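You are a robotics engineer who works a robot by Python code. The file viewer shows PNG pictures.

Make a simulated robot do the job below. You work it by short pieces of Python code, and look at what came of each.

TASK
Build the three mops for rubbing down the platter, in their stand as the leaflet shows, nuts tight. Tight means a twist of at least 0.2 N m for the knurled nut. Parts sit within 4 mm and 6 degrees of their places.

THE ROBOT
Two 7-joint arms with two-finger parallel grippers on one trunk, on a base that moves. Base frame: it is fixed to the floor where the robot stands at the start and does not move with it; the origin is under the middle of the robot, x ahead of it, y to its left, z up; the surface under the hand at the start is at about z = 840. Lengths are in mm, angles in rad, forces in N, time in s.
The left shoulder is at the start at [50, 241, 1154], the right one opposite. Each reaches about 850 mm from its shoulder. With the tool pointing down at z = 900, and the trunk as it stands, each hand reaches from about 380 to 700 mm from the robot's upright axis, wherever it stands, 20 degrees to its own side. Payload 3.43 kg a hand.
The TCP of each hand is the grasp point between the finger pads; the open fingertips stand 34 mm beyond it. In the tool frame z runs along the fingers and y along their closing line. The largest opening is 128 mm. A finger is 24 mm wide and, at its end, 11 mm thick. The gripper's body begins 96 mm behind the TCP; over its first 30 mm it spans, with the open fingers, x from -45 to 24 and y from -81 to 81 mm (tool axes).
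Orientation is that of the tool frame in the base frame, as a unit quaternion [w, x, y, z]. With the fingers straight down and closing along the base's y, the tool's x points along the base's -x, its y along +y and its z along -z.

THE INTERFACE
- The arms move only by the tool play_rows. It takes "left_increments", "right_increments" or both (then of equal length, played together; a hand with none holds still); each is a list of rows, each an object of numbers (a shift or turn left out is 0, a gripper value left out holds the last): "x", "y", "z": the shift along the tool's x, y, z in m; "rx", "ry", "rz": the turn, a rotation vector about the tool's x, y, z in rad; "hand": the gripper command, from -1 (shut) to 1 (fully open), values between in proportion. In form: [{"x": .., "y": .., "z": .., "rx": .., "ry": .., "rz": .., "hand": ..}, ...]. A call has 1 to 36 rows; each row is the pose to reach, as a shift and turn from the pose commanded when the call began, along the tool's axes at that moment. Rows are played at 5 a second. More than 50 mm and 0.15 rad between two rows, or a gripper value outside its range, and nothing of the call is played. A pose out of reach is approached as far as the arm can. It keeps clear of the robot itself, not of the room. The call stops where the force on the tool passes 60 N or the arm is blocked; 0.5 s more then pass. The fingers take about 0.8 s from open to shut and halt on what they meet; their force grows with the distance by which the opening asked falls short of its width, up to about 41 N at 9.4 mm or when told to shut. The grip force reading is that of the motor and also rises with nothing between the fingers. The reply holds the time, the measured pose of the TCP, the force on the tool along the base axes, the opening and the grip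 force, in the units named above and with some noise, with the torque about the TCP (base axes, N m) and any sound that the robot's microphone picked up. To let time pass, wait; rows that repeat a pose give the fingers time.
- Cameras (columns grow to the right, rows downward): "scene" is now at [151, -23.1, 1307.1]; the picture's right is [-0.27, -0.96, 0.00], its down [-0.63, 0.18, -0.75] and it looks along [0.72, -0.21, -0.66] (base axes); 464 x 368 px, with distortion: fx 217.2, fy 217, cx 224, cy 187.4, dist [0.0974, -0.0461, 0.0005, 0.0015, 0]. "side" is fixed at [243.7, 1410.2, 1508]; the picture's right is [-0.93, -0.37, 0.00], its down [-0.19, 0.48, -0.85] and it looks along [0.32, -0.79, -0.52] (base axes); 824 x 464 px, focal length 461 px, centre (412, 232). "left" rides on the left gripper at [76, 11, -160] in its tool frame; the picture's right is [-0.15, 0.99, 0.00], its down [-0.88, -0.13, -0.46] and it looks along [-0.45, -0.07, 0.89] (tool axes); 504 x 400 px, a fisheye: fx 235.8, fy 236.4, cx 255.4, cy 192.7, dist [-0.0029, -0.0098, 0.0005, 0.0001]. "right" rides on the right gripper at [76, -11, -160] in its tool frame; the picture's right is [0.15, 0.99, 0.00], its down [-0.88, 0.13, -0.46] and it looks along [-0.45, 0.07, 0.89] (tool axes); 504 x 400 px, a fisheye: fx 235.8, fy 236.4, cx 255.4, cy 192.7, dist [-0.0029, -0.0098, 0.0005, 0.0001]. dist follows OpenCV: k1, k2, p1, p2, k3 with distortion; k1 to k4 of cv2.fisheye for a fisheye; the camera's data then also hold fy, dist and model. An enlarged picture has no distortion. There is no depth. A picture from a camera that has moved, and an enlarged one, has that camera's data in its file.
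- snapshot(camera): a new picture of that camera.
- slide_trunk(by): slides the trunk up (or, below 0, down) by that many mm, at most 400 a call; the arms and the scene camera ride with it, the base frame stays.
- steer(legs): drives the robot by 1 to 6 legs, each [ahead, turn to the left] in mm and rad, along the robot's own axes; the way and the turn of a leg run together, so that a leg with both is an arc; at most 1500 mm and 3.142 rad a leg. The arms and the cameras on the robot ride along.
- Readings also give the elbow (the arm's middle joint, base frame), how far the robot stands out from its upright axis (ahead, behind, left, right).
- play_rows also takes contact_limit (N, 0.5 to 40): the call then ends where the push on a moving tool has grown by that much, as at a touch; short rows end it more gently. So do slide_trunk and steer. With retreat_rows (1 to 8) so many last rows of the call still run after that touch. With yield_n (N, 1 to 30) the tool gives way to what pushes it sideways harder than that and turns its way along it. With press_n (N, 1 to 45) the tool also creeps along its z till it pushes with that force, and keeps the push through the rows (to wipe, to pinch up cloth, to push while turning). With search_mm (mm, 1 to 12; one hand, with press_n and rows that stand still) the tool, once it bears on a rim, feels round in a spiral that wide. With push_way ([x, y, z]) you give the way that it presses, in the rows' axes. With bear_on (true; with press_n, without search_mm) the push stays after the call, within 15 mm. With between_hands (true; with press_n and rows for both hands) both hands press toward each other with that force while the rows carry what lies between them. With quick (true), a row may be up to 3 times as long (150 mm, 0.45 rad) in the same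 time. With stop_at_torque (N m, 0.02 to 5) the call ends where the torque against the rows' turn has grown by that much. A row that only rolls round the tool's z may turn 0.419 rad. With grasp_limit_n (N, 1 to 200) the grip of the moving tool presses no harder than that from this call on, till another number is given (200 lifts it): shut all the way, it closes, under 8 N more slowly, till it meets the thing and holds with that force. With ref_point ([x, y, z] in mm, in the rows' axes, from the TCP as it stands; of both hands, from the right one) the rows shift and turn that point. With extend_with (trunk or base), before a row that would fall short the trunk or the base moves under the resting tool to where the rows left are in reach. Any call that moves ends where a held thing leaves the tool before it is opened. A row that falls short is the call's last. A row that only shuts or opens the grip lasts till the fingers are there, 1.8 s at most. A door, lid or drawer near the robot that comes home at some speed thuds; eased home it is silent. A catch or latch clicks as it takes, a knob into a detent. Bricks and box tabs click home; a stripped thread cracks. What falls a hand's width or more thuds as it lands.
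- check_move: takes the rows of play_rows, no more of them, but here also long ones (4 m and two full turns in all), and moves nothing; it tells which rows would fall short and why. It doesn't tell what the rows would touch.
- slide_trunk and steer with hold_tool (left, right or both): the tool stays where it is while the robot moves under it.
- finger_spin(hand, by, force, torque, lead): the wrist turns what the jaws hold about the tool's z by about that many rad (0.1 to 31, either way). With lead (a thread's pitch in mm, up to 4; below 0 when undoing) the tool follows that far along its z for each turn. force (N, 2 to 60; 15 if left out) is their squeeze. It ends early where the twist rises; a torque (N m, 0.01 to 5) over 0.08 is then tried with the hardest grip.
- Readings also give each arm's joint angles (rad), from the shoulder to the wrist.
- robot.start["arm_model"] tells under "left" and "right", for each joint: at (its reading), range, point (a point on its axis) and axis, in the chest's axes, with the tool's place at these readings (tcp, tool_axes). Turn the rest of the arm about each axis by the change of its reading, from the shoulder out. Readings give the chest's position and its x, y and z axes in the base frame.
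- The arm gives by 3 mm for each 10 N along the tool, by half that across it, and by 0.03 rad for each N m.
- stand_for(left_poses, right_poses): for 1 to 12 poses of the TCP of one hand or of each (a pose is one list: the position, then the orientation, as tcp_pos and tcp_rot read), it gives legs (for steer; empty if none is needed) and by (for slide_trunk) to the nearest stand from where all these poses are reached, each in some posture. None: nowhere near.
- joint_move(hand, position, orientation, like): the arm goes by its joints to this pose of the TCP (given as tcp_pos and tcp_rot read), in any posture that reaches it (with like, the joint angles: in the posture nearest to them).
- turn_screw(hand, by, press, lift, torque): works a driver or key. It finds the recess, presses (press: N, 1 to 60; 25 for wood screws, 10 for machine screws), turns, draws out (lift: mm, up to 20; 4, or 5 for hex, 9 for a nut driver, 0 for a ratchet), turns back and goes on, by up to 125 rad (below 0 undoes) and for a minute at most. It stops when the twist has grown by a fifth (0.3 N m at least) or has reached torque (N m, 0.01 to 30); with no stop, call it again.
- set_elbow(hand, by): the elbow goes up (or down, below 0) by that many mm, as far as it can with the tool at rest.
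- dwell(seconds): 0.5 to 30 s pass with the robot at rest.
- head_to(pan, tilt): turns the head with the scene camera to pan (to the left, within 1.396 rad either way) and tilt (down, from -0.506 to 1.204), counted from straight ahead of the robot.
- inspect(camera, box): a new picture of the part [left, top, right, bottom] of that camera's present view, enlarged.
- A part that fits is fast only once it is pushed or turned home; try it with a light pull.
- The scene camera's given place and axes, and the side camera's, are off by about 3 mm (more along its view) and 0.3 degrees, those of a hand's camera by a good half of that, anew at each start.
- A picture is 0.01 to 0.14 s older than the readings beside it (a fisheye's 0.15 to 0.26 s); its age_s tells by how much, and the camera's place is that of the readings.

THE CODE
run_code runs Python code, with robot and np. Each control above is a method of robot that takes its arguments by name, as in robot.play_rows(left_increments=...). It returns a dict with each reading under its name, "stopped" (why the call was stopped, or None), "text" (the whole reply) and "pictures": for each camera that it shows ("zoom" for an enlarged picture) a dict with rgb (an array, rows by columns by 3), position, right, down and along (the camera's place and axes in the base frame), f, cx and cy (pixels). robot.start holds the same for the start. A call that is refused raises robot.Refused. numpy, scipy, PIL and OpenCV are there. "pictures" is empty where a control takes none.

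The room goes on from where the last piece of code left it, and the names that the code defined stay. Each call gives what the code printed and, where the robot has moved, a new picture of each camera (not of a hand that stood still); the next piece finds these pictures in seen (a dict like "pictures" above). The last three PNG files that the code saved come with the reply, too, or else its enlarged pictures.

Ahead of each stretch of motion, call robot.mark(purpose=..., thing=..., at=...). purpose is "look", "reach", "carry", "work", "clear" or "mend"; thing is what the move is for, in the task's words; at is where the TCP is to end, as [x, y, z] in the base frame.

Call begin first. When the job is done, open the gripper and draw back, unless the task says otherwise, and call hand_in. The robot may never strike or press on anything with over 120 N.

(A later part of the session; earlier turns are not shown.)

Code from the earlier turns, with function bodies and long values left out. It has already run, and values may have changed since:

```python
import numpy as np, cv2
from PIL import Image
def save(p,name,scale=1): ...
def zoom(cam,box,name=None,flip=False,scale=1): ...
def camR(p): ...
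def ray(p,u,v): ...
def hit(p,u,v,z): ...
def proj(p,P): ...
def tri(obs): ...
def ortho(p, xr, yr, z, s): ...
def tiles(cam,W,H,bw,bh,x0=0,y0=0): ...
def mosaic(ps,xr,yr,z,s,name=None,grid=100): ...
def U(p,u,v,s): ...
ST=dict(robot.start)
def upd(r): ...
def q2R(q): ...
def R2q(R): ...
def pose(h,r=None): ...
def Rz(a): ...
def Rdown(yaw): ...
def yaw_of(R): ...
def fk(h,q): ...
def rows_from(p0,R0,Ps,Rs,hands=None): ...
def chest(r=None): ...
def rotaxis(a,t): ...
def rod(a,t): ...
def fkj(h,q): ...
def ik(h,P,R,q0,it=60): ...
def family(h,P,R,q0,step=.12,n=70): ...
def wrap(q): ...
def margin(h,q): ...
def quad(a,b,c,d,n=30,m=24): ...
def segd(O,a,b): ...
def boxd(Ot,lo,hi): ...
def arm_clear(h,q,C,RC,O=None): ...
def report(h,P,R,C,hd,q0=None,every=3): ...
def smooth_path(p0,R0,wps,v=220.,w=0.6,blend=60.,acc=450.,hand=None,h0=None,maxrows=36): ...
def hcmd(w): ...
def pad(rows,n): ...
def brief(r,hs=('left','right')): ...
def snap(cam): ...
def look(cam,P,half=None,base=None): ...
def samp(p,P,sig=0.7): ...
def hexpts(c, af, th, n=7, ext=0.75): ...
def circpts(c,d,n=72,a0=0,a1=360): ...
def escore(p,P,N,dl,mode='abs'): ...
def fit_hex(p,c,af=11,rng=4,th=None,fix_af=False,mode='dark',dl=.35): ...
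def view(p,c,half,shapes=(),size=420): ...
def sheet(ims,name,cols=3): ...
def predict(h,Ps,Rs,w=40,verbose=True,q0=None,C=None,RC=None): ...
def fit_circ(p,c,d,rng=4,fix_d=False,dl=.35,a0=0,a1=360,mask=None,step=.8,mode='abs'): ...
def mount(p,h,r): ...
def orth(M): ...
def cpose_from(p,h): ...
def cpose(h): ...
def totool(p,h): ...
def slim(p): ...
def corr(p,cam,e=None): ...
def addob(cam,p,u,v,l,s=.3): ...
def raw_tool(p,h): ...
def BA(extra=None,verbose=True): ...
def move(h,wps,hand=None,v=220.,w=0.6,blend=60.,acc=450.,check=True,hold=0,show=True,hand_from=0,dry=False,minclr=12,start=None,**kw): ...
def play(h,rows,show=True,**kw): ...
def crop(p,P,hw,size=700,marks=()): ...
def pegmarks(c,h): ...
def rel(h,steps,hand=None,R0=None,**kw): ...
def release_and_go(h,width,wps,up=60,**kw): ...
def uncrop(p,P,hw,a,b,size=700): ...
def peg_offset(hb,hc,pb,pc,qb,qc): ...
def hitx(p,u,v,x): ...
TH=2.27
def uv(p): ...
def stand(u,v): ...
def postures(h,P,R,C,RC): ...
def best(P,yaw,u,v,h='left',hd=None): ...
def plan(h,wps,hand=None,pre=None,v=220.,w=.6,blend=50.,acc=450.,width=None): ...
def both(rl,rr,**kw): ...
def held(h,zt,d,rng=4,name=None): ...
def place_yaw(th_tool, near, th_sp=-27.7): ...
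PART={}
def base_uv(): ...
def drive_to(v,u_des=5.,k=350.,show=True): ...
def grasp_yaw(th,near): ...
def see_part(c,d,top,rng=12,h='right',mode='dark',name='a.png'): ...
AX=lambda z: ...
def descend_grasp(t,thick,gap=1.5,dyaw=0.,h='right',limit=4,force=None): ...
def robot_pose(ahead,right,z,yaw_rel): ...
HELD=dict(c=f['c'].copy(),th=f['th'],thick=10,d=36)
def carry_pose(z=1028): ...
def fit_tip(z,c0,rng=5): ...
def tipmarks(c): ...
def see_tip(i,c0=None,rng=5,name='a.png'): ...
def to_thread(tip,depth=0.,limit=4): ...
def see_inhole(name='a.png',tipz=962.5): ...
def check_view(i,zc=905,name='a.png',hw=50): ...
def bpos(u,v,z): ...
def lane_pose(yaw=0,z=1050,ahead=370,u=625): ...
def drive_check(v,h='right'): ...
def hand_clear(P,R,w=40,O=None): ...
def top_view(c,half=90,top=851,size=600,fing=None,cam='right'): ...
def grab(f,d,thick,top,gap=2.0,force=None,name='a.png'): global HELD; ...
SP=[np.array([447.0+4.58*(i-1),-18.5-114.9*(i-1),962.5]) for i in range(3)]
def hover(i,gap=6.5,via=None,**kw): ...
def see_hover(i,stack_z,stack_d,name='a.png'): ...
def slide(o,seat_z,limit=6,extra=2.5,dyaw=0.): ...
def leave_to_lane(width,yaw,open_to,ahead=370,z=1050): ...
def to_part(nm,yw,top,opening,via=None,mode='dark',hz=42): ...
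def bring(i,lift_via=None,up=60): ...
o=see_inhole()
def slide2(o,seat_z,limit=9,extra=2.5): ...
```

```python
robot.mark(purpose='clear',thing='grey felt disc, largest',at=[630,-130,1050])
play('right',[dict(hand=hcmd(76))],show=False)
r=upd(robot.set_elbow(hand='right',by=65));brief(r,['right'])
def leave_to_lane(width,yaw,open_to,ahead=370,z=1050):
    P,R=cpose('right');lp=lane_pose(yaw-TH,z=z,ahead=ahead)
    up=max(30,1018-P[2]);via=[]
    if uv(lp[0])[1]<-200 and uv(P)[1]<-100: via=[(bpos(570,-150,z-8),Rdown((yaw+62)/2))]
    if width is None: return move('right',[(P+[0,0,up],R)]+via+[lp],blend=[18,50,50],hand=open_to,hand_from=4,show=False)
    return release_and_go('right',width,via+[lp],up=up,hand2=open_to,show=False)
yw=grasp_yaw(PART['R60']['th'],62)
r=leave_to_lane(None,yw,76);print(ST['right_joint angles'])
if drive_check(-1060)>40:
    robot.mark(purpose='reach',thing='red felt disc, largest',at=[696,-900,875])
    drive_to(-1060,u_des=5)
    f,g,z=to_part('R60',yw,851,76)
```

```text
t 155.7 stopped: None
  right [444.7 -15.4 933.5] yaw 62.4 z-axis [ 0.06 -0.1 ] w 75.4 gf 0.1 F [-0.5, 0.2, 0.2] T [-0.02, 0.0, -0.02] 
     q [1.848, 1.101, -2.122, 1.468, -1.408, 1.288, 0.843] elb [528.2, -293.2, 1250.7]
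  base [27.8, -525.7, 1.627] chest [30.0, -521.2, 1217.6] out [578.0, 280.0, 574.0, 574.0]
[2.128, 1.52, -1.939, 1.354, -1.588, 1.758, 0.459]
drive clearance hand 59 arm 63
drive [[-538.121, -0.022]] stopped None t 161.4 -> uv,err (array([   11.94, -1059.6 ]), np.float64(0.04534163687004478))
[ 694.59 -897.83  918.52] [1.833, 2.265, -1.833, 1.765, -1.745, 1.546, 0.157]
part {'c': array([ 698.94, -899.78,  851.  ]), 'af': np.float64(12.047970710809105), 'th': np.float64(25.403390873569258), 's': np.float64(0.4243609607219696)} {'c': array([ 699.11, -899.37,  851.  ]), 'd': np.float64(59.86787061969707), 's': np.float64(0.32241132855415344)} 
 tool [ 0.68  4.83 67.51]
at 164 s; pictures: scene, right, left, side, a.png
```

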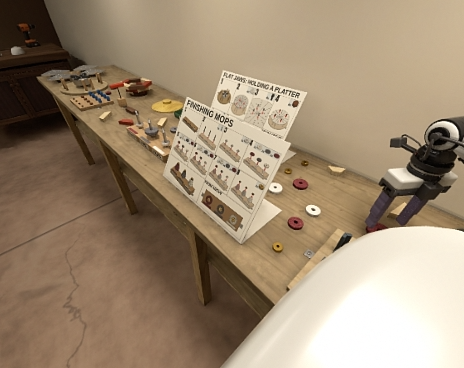

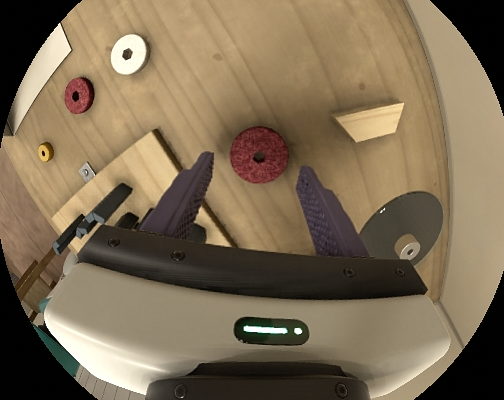

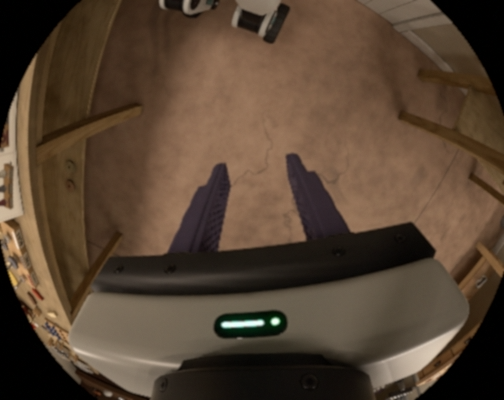

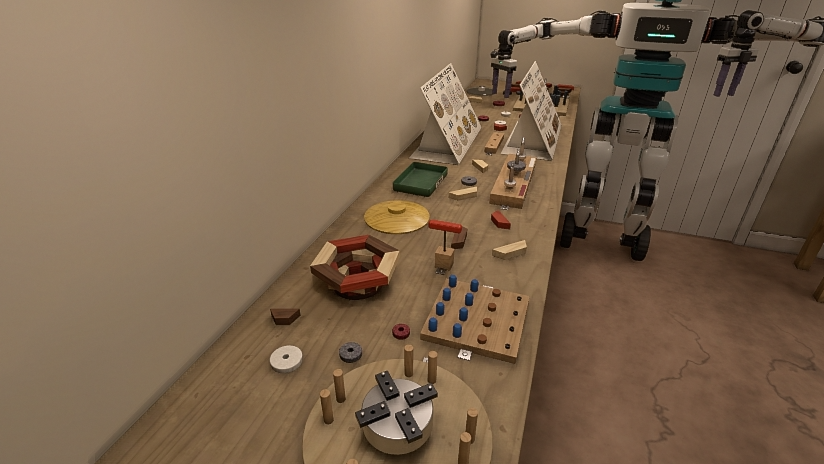

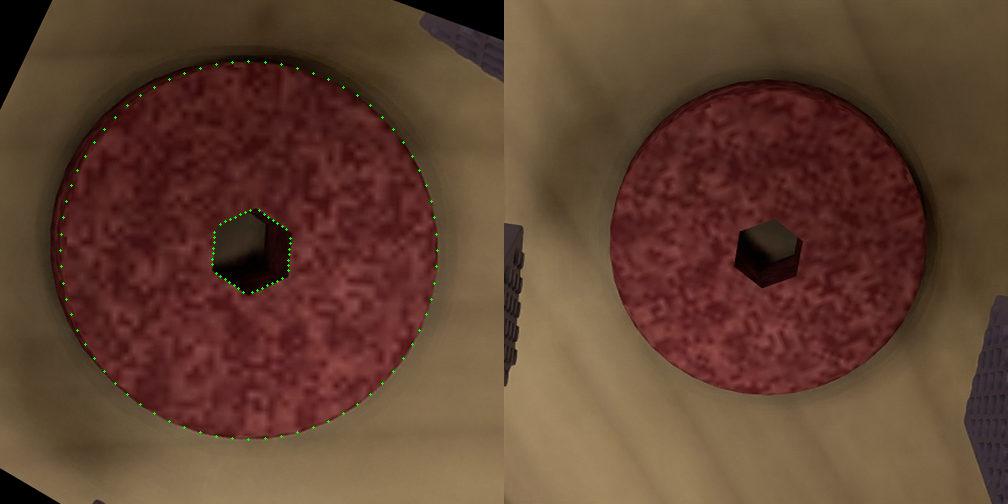

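```python
b=snap('right');e=[uv(hit(b,u,v,858)) for u,v in[(157,130),(232,243)]];print('board edge',e)
P,R=cpose('right');fin=[uv(f['c']+R@[x,y,0]) for x in(-12,12) for y in(-49,)];print('finger',fin)
if min(a[0] for a in fin)-max(a[0] for a in e)>6:
    r=grab(f,60,12,851,name=None)
    robot.mark(purpose='carry',thing='red felt disc, largest',at=[442,97,934])
    bring(0)
    out=see_hover(0,897.5,35)
```

```text
board edge [array([ 587.96, -849.16]), array([  585.8 , -1003.98])]
finger [array([ 616.14, -907.47]), array([ 630.32, -888.11])]
shift [1.58 2.94] 44.014449085435785
t 166.9 stopped: None
  right [ 700.6 -899.9  874. ] yaw 55.9 z-axis [ 0.05 -0.1 ] w 58.7 gf 17.3 F [-0.9, -0.1, -0.4] T [0.01, -0.02, 0.02] 
     q [1.862, 2.248, -1.977, 1.702, -1.777, 1.424, 0.141] elb [553.6, -1157.5, 1159.9]
  base [54.0, -1060.8, 1.611] chest [53.7, -1058.6, 1217.7] out [393.0, 280.0, 574.0, 718.0]
  TEXT: ["right joints allow a turn about the tool's z of: [2.967, -3.142]"]
  cpose [ 700.25 -899.47  874.56]
held {'c': array([-2.66,  1.33, 23.56]), 'af': np.float64(12.092104218641294), 'th': np.float64(29.881490278224597), 's': np.float64(0.39549851417541504)} {'c': array([-2.06,  1.3 , 23.56]), 'd': np.float64(60.08429205987396), 's': np.float64(0.31957170367240906)}
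drive clearance hand 62 arm 70
drive [[648.277, 0.003]] stopped None t 173.2 -> uv,err (array([  12.24, -418.21]), np.float64(-0.0405356005447044))
[ 441.48  100.15 1002.97] [1.672, 1.093, -1.66, 1.408, -1.525, 1.583, 0.838] 58.7
tip score 0.18 n 12
gap 4.9 {'rim': array([-0.28,  2.27]), 'tip': array([-0.13,  1.82])}
at 176 s; pictures: scene, right, left, side, a.png
```

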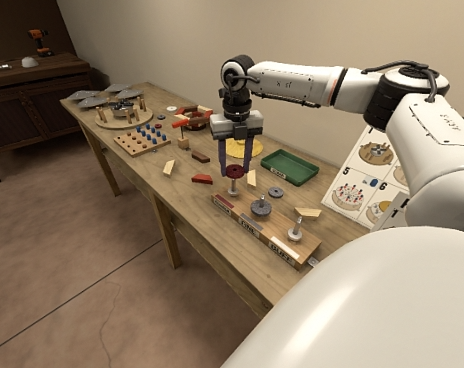

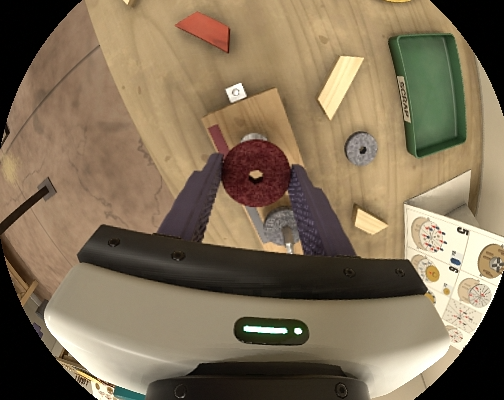

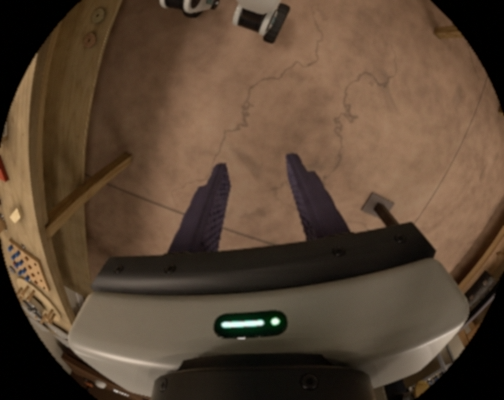

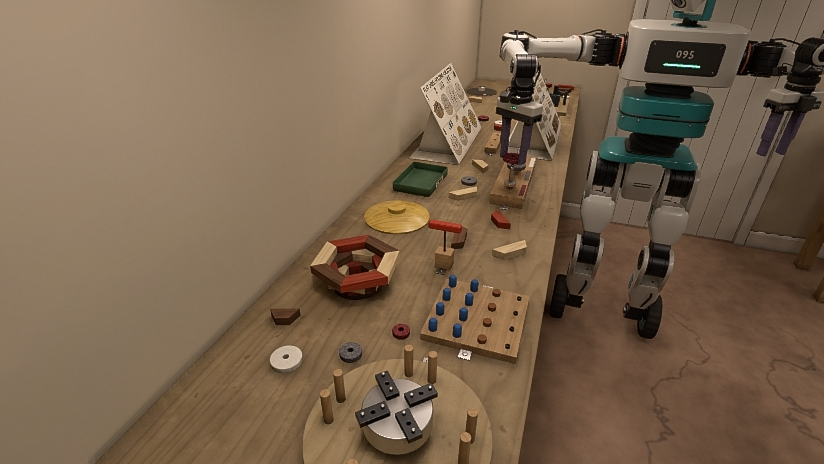

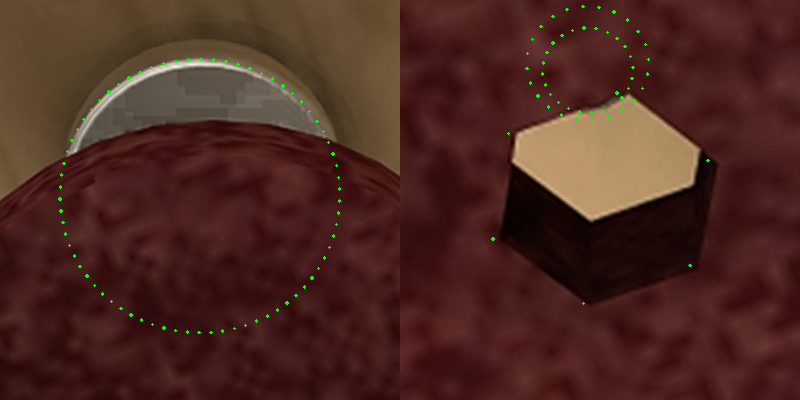

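```python
def reheld():
    z=zoom('right',[213,130,297,214]);t=totool(z,'right')
    h=fit_hex(t,HELD['c'],12,.8,th=HELD['th'],mode='abs',fix_af=True);d=h['c']-HELD['c']
    print('held moved',d[:2],'th %.1f s %.2f'%(h['th'],h['s']))
    if h['s']>.25 and np.abs(d).max()<1.5: HELD['c']=h['c']
_see_hover=see_hover
def see_hover(i,sz,sd,name='a.png'):
    reheld();return _see_hover(i,sz,sd,name)
def put(i,stack_z,o):
    seat=stack_z+HELD['c'][2]+HELD['thick'];P,R=cpose('right');D=P[2]-seat+2.5
    hc,ac,mg,q=predict('right',[P-[0,0,k] for k in np.linspace(0,D,6)],[R]*6,HELD['d'],verbose=False)
    if min(hc,ac)<14: raise RuntimeError('clearance %.0f %.0f'%(hc,ac))
    ks=[1.5,4,8,13]+list(np.linspace(13,D,max(2,int(np.ceil((D-13)/9))+1))[1:])
    r=rel('right',[(o[0],o[1],-k) for k in ks],contact_limit=9,show=False)
    r['above']=cpose('right')[0][2]-seat;print('clr %.0f'%min(hc,ac),'stopped',bool(r['stopped']),'F',r['right_ft_force'],'above seat by %.1f'%r['above'],'elbow',r['right_elbow'],'chest z',r['chest position'][2])
    if r['above']>3: print(see_inhole('b.png'))
    check_view(i,zc=stack_z+15);return r
out=see_hover(0,897.5,35,'c.png')
r=put(0,897.5,(out['rim']*2+out['tip'])/3)
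```

```text
held moved [-0.03  0.44] th -28.5 s 0.57
tip score 0.06 n 10
gap 4.9 {'rim': array([-0.66,  2.5 ]), 'tip': array([-0.36,  1.9 ])}
clr 67 stopped True F [-0.7, -0.9, -0.2] above seat by 44.7 elbow [529.1, -187.5, 1227.8] chest z 1222.1
hole {'c': array([-2.39,  1.78, 23.56]), 'af': np.float64(11.826822836217442), 'th': np.float64(27.242358428241495), 's': np.float64(0.47707486152648926)} tip [-0.37  1.38 15.27] s 0.71 offset [ 2.32 -0.39 -8.3 ]
[0.74 2.23 0.  ]
at 178 s; pictures: scene, right, side, c.png, b.png, a.png
```

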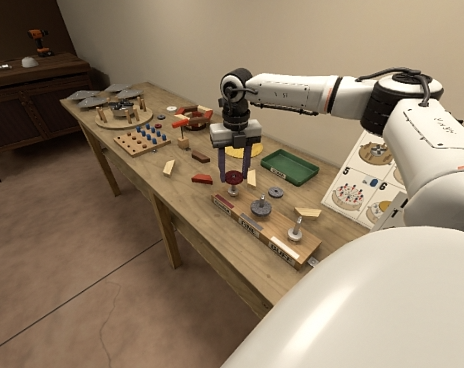

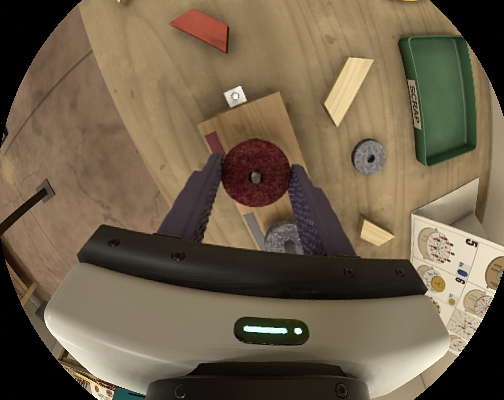

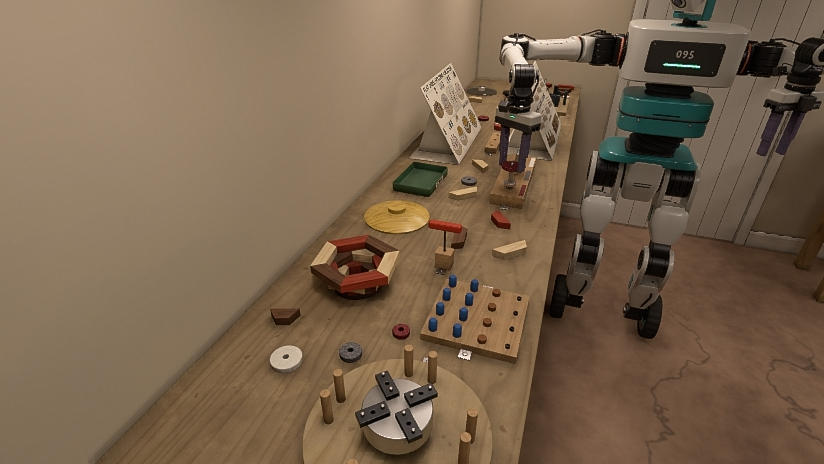

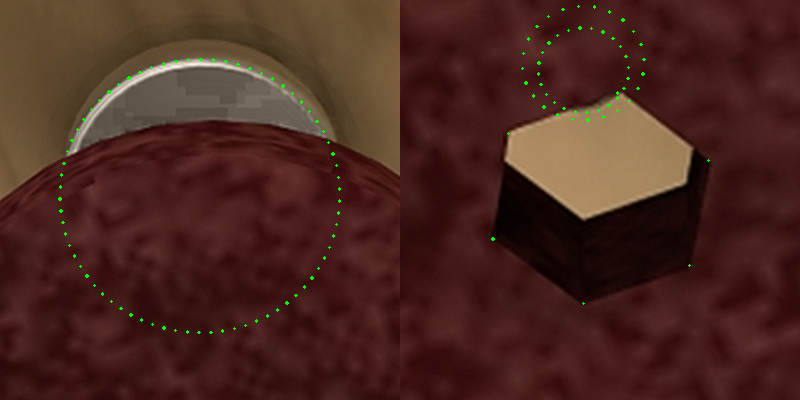

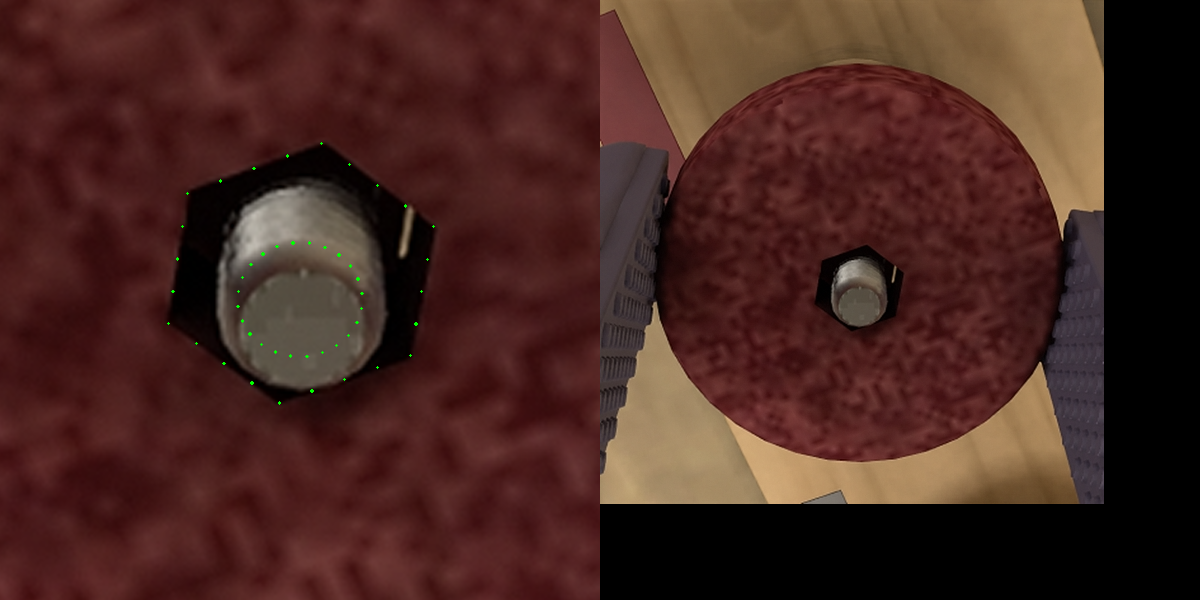

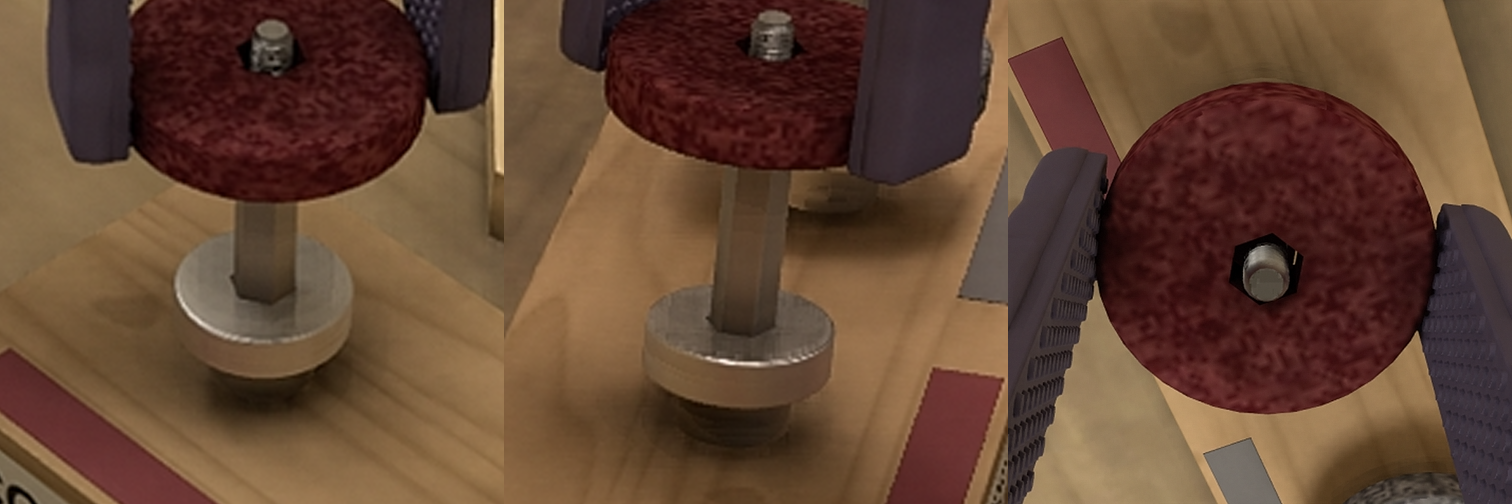

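```python
def see_inhole(name='b.png',i=0):
    reheld()
    z=zoom('right',[213,130,297,214]);P,R=cpose_from(z,'right');hole=P+R@HELD['c']
    c,s=fit_tip(z,[hole[0],hole[1],SP[i][2]],2.8);o=c-hole
    print('in hole: offset',o,'tool',(R.T@o),'s %.2f'%s)
    im=crop(z,c,11,400,tipmarks(c)[:2]+[np.array([P+R@p for p in hexpts(HELD['c'],12,HELD['th'],2,1)[0]])])
    if name: im.save(name)
    return o,s,im
o,s,im=see_inhole()
if np.linalg.norm(o[:2])<1.6:
    r=slide2(o,897.5+HELD['c'][2]+HELD['thick']);check_view(0,zc=912)
```

```text
held moved [0.31 0.07] th 29.3 s 0.47
in hole: offset [0.22 0.68 8.3 ] tool [ 0.7  -0.17 -8.3 ] s 0.78
stopped False F [-2.4, -0.8, 4.0] above seat by -0.8 elbow [526.2, -183.9, 1214.3]
at 181 s; pictures: scene, right, side, b.png, a.png
```

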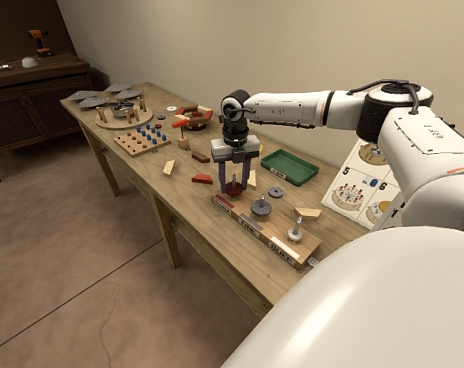

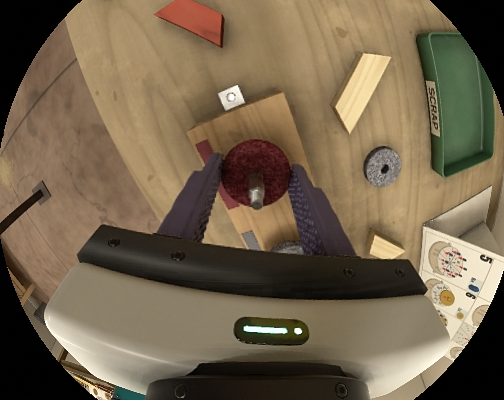

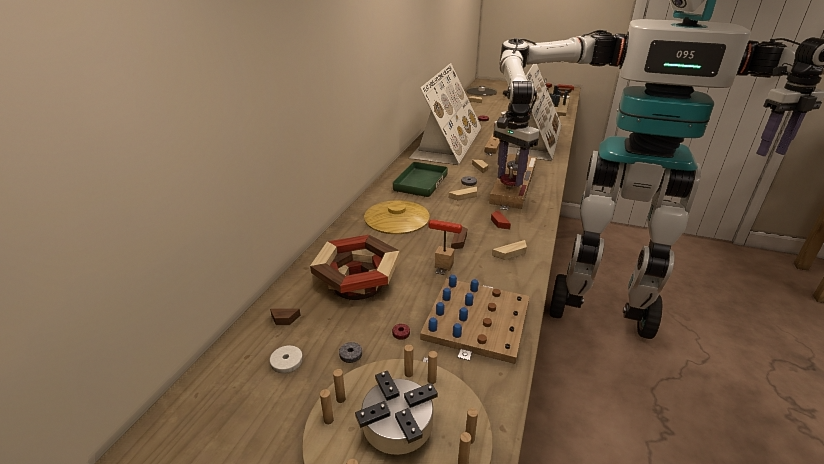

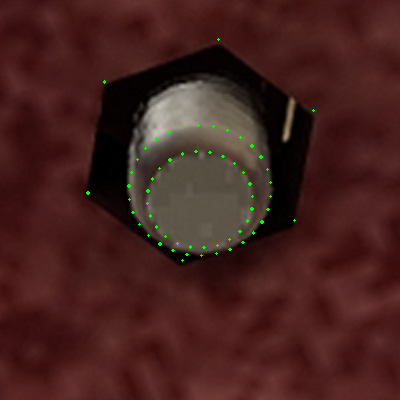

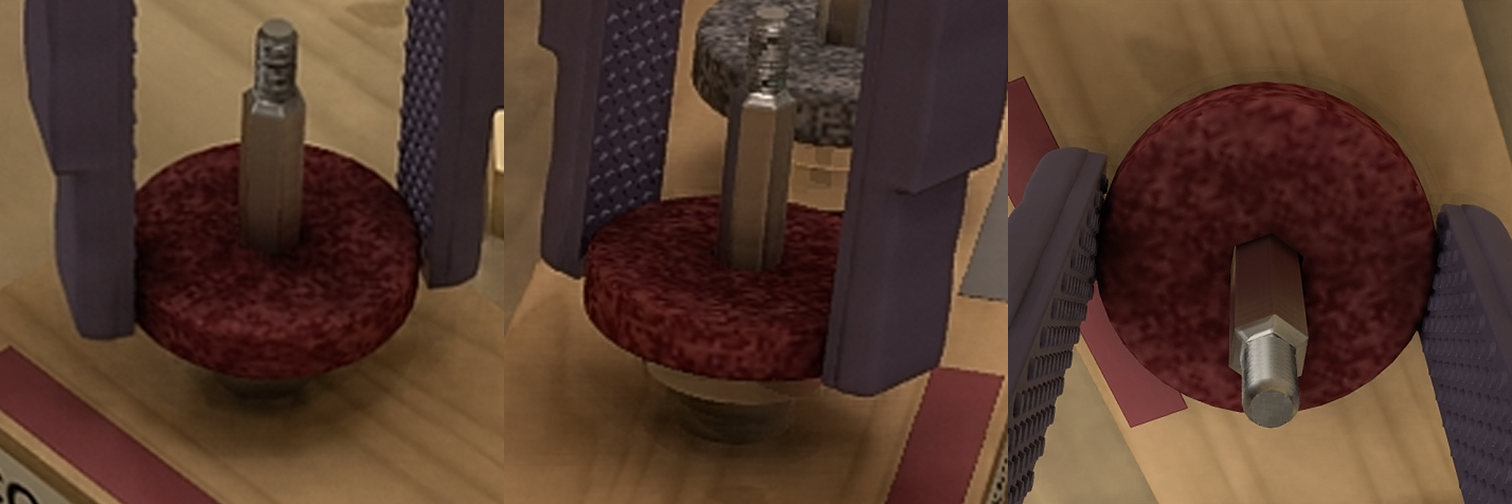

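```python
robot.mark(purpose='clear',thing='red felt disc, largest',at=[620,0,1050])
yw=grasp_yaw(PART['W60']['th'],40)
r=leave_to_lane(76,yw,76,ahead=400);print(ST['right_joint angles'])
if drive_check(570)>40:
    robot.mark(purpose='reach',thing='white felt disc, largest',at=[696,924,875])
    drive_to(570,u_des=8)
    PART['W60']['c']=PART['W60']['c']+[-3,0,0]
    f,g,z=to_part('W60',yw,851,76)
```

```text
pred: rows 10 hand clr 108 arm clr 67 margin 0.26 [ 1.78  1.43 -1.61  1.24 -1.6   1.75  0.88] [ 567. -283. 1234.]
  cpose [ 632.16    5.27 1049.03] yaw 31.10 tilt [0.23 0.16]
[1.723, 1.429, -1.534, 1.248, -1.616, 1.754, 0.88]
drive clearance hand 102 arm 65
drive [[987.77, 0.005]] stopped None t 188.8 -> uv,err (array([ 11.1, 562.8]), np.float64(0.217313123820158))
[694.51 922.56 917.64] [1.424, 1.504, -1.669, 0.965, -1.443, 1.363, 0.515]
part {'c': array([690.9 , 924.02, 851.  ]), 'af': np.float64(12.031723085055171), 'th': np.float64(0.7437668629061953), 's': np.float64(0.9015148878097534)} {'c': array([691.25, 924.28, 851.  ]), 'd': np.float64(59.56369785757403), 's': np.float64(0.6715154647827148)} 
 tool [-2.76 -3.26 66.62]
at 191 s; pictures: scene, right, left, side, a.png
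```

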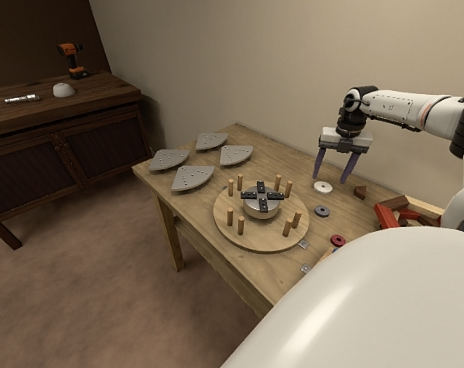

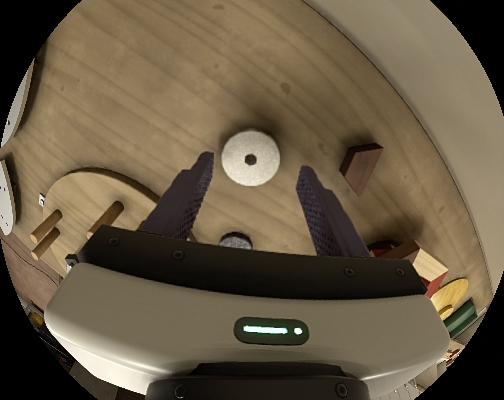

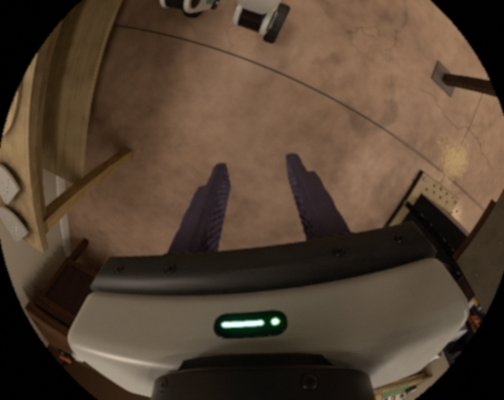

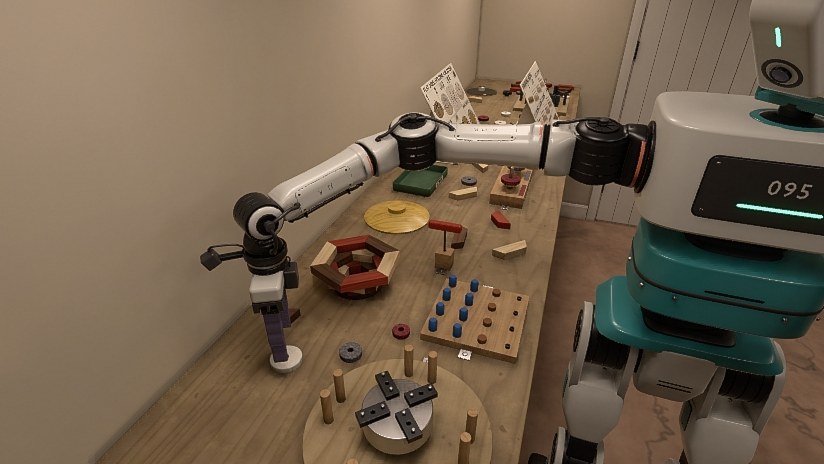

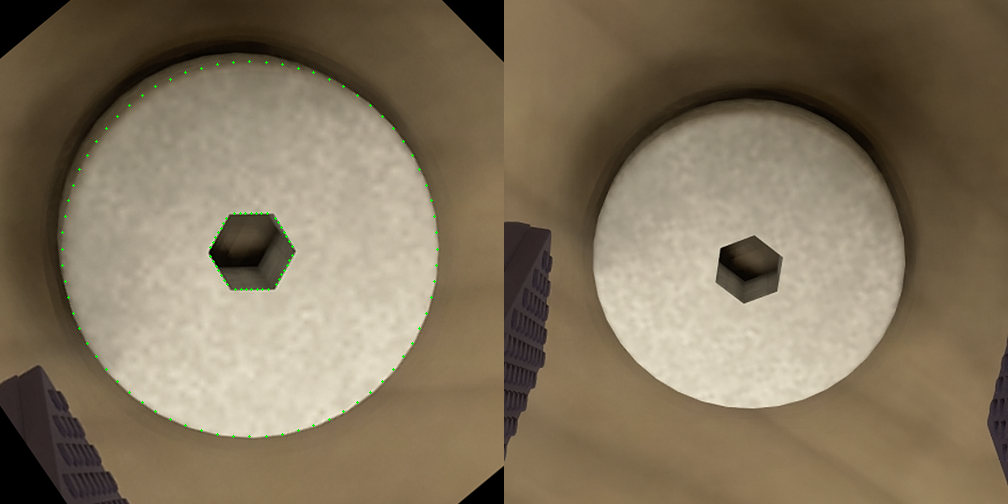

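```python
def elbow_ok(i,stack_z,need=26):
    P,R=cpose('right');yw=place_yaw(HELD['th'],62);Rn=Rdown(yw);G=SP[i]-Rn@HELD['c'];seat=np.r_[G[:2],stack_z+HELD['c'][2]+HELD['thick']]
    Ps=[P+(G+[0,0,40]-P)*s for s in np.linspace(0,1,5)]+[G+(seat-G)*s for s in np.linspace(0,1,5)]
    hc,ac,mg,q=predict('right',Ps,[Rn]*10,HELD['d'],verbose=False);print('clearance ahead %.0f'%ac)
    if ac<need:
        r=upd(robot.set_elbow(hand='right',by=55));print('elbow up',r['right_elbow'],r['right_joint angles'])
def bring_left(i,stack_z,up=110):
    P,R=cpose('right');yp=place_yaw(HELD['th'],62)
    move('right',[(P+[0,0,up],R),robot_pose(480,440,1040,yp-TH)],blend=40,w=.72,show=False)
    vs=uv(SP[i])[1]-490
    if drive_check(vs)<35: raise RuntimeError('drive clearance')
    drive_to(vs,u_des=8);elbow_ok(i,stack_z)
    hover(i,show=False);print(cpose('right')[0],ST['right_joint angles'],ST['right_gripper_width'])
r=grab(f,60,12,851,name=None)
robot.mark(purpose='carry',thing='white felt disc, largest',at=[451,-132,934])
bring_left(2,897.5)
out=see_hover(2,897.5,35)
```

```text
shift [-1.86 -5.14] 43.116100553955064
t 194.4 stopped: None
  right [690.1 925.3 875.2] yaw 31.3 z-axis [ 0.31 -0.27] w 58.6 gf 27.6 F [0.5, -0.1, 0.1] T [-0.03, 0.03, -0.01] 
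     q [1.314, 1.456, -1.712, 0.929, -1.354, 1.237, 0.506] elb [529.4, 690.8, 1206.4]
  base [-8.6, 565.2, 1.617] chest [-10.6, 561.5, 1221.3] out [403.0, 280.0, 574.0, 801.0]
  TEXT: ["right joints allow a turn about the tool's z of: [2.443, -3.491]"]
  cpose [688.71 926.25 873.26]
held {'c': array([ 0.36,  1.78, 22.26]), 'af': np.float64(12.035099294589198), 'th': np.float64(-29.547003260760974), 's': np.float64(0.8162935376167297)} {'c': array([ 0.94,  1.64, 22.26]), 'd': np.float64(59.61110742578177), 's': np.float64(0.46842148900032043)}
drive clearance hand 76 arm 73
drive [[-1202.765, -0.011]] stopped None t 203.6 -> uv,err (array([   4.9, -638.8]), np.float64(-0.8317465360705296))
clearance ahead 29
[ 450.43 -135.33 1003.73] [1.578, 1.122, -1.534, 1.454, -1.578, 1.613, 0.829] 58.6
held moved [ 0.11 -0.02] th 29.3 s 0.88
gap 7.0 {'rim': array([-0.88,  4.46]), 'nb1': array([-0.4 ,  2.88])}
at 205 s; pictures: scene, right, left, side, a.png
```

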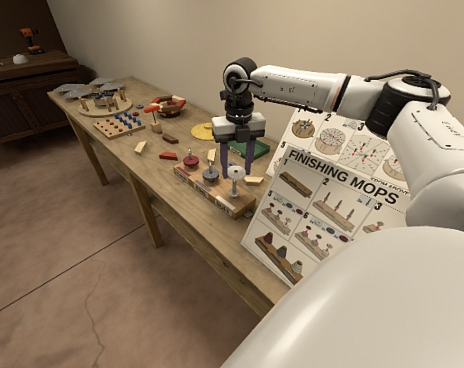

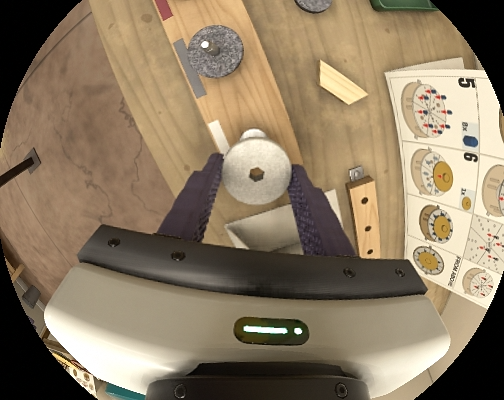

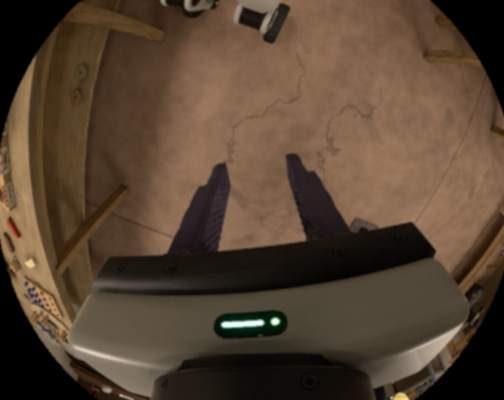

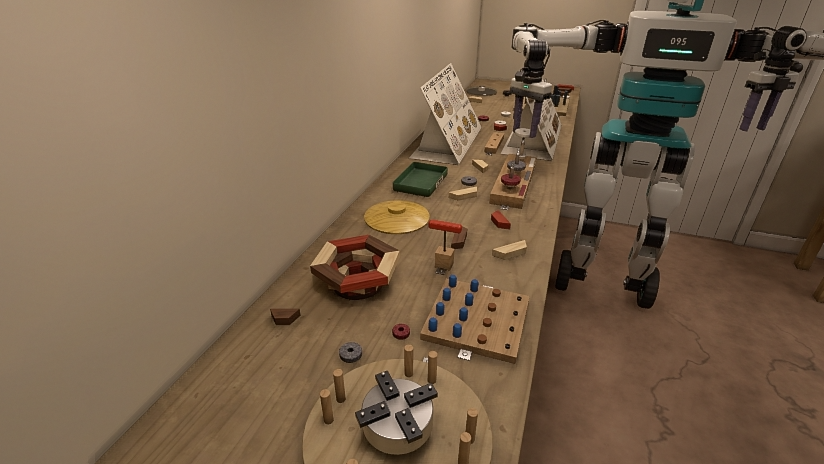

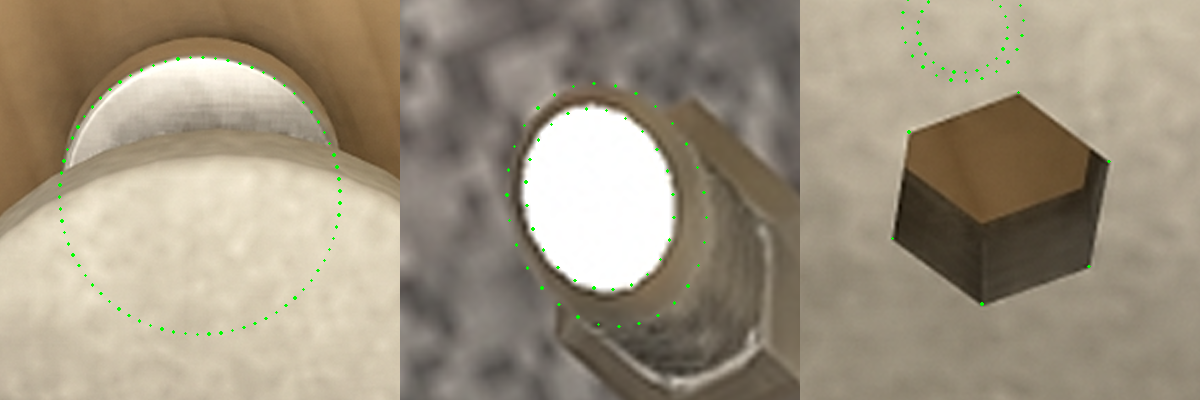

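```python
def put(i,stack_z,o):
    seat=stack_z+HELD['c'][2]+HELD['thick'];P,R=cpose('right');D=P[2]-seat+2.5
    hc,ac,mg,q=predict('right',[P-[0,0,k] for k in np.linspace(0,D,6)],[R]*6,HELD['d'],verbose=False)
    if min(hc,ac)<14: raise RuntimeError('clearance %.0f %.0f'%(hc,ac))
    D1=(P+R@HELD['c'])[2]-(SP[i][2]-4.5)
    r=rel('right',[(o[0],o[1],-k) for k in(1.5,4,9,(9+D1)/2,D1)],contact_limit=5,show=False)
    print('clr %.0f'%min(hc,ac),'thread stage stopped',bool(r['stopped']))
    o2,s,im=see_inhole(None,i)
    if s<.6 or np.linalg.norm(o2[:2])>2.4 or o2[2]<0: im.save('b.png');raise RuntimeError('look at the hole')
    P,R=cpose('right');D=P[2]-seat+2.5
    ks=[.5,2,5]+list(np.linspace(5,D,max(2,int(np.ceil((D-5)/9))+1))[1:])
    r=rel('right',[(o2[0],o2[1],-k) for k in ks],contact_limit=9,show=False)
    r['above']=cpose('right')[0][2]-seat;print('stopped',bool(r['stopped']),'F',r['right_ft_force'],'above seat by %.1f'%r['above'],'elbow',r['right_elbow'],'chest z',r['chest position'][2])
    c=np.array([444.1+4.58*i,96.6-114.9*i,stack_z+15]);a=look('scene',c,half=70);b=look('side',c);h=zoom('right',[205,125,305,225])
    sheet([im,crop(a,c,50,400),crop(b,c,50,400),Image.fromarray(h['rgb']).resize((400,400))],'a.png',4)
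    return r
r=put(2,897.5,[-.7,3.8])
SP=[s+[-.3,2.2,0] for s in SP]
```

```text
clr 27 thread stage stopped False
held moved [ 0.02 -0.03] th 29.5 s 0.93
in hole: offset [-0.11  1.27  3.96] tool [ 1.09 -0.68 -3.96] s 1.08
stopped True F [0.1, -0.5, 2.3] above seat by 47.4 elbow [534.7, -419.0, 1220.0] chest z 1226.5
at 208 s; pictures: scene, right, side, a.png
```

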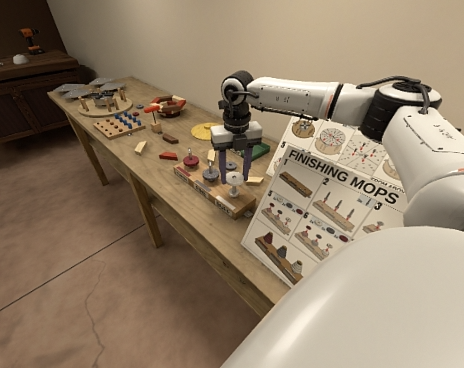

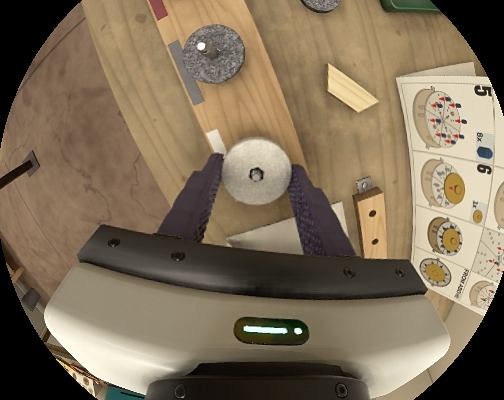

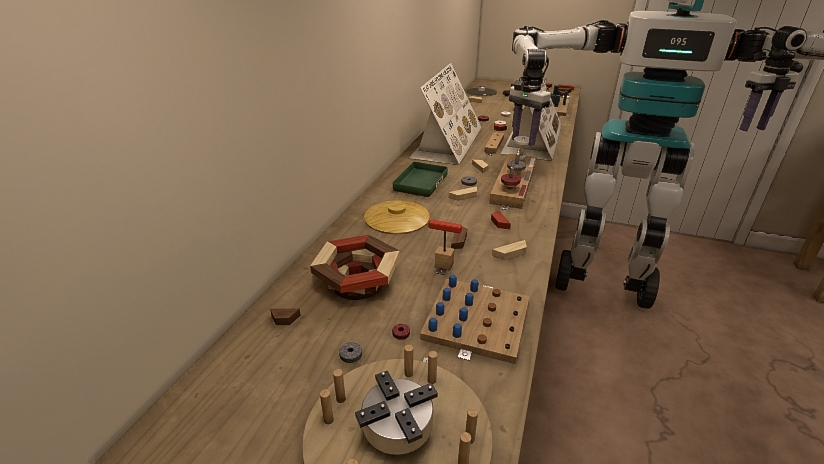

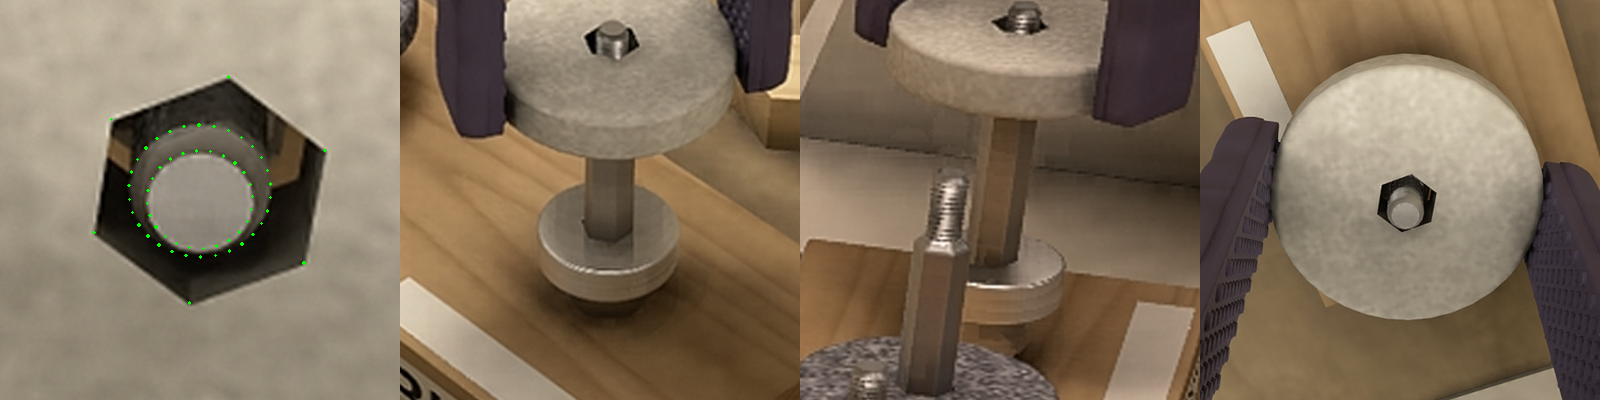

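```python
o,s,im=see_inhole('b.png',2)
seat=897.5+HELD['c'][2]+HELD['thick']
r=play('right',[{},{}],press_n=8,search_mm=1.5)
print('above',cpose('right')[0][2]-seat,cpose('right')[0])
check_view(2,zc=912)
```

```text
held moved [-0.29  0.03] th 29.7 s 0.87
in hole: offset [-0.24  0.08  5.6 ] tool [-0.01 -0.26 -5.6 ] s 0.86
t 213.9 stopped: stopped in row 2 (right hand): it sank and bears again, or is held from two sides; the commanded pose is now the measured one
  right [ 449.4 -130.1  932.6] yaw 62.8 z-axis [ 0.34 -0.33] w 58.6 gf 27.1 F [-0.2, -0.6, 2.4] T [-0.05, 0.04, 0.01] 
     q [1.436, 1.091, -1.557, 1.41, -1.618, 1.463, 0.82] elb [531.5, -415.9, 1201.9]
  base [29.7, -639.2, 1.597] chest [30.0, -638.2, 1226.5] out [594.0, 280.0, 575.0, 564.0]
  TEXT: ["right joints allow a turn about the tool's z of: [2.094, -3.84]", 'the right tool went since the first touch: [-0.3, -1.2, -45.8]', 'stopped in row 2 (right hand): it sank and bears again, or is held from two sides; the commanded pose is now the measured one']
above 1.20060118749916 [ 448.95 -130.92  932.96]
at 214 s; pictures: scene, right, side, b.png, a.png
```

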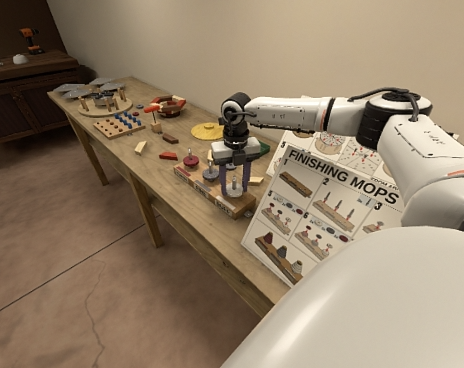

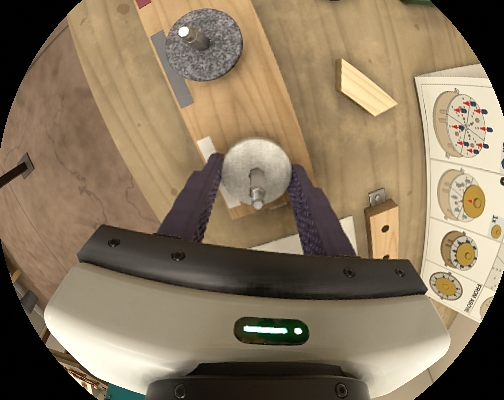

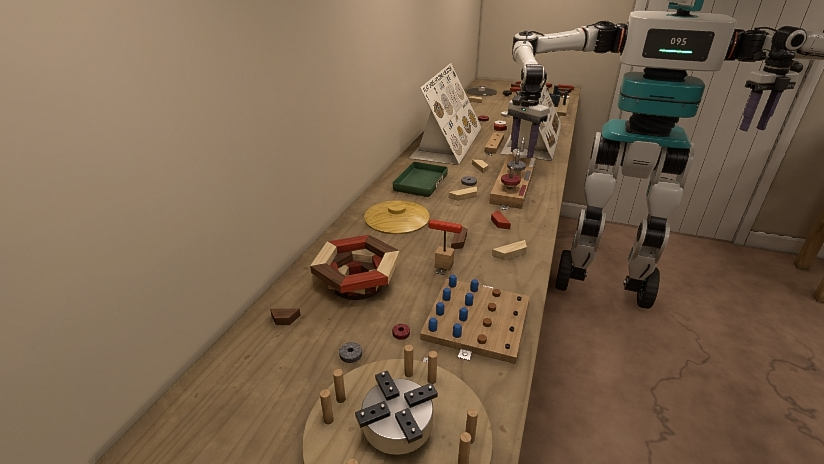

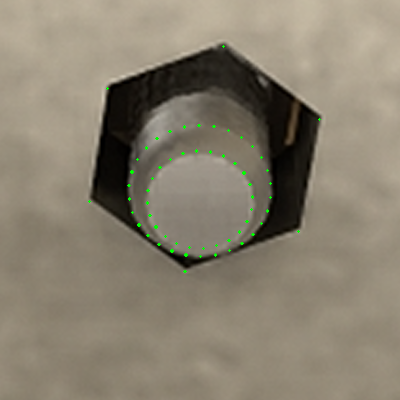

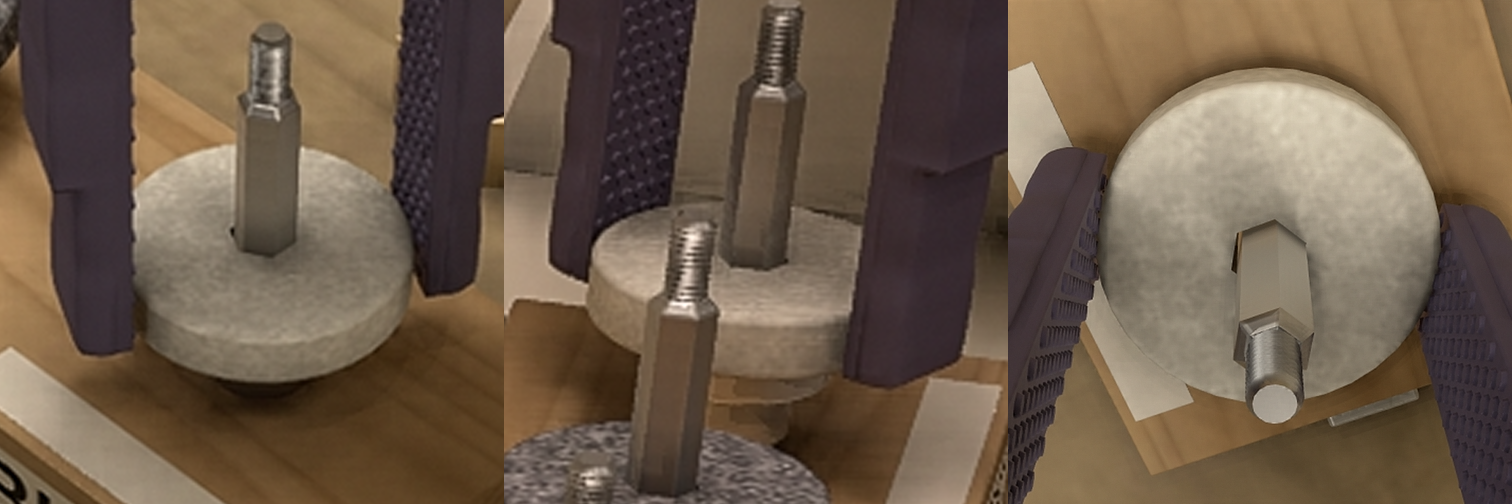

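```python
robot.mark(purpose='clear',thing='white felt disc, largest',at=[560,-160,1030])
yw=grasp_yaw(PART['G52']['th'],40)
r=release_and_go('right',76,[(bpos(585,-185,1025),Rdown(yw))],up=85,hand2=68,show=False)
if drive_check(-455)>35:
    robot.mark(purpose='reach',thing='grey felt disc, second',at=[591,30,875])
    drive_to(-455,u_des=8)
    PART['G52']['c']=np.array([589.,30,851])
    c=PART['G52']['c'];Rn=Rdown(yw);G=np.r_[c[:2],917]-Rn@np.r_[AX(60),0]
    move('right',[(G+[0,0,45],Rn),(G,Rn)],blend=30,show=False)
    f,g,z=see_part(c,52,851,rng=10)
```

```text
pred: rows 9 hand clr 69 arm clr 34 margin 0.34 [ 1.6   1.25 -1.5   1.17 -1.6   1.67  0.88] [ 555. -459. 1232.]
  cpose [ 593.07 -159.59 1024.24] yaw 36.26 tilt [-0.09  0.26]
drive clearance hand 87 arm 65
drive [[183.592, 0.013]] stopped None t 218.4 -> uv,err (array([   5.74, -450.98]), np.float64(0.05679115723912842))
part {'c': array([588.21,  35.54, 851.  ]), 'af': np.float64(11.929083619964182), 'th': np.float64(5.908599339393874), 's': np.float64(0.5661934018135071)} {'c': array([588.62,  35.73, 851.  ]), 'd': np.float64(51.346549681881584), 's': np.float64(0.22926636040210724)} 
 tool [ 1.37 -4.18 66.83]
at 220 s; pictures: scene, right, left, side, a.png
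```

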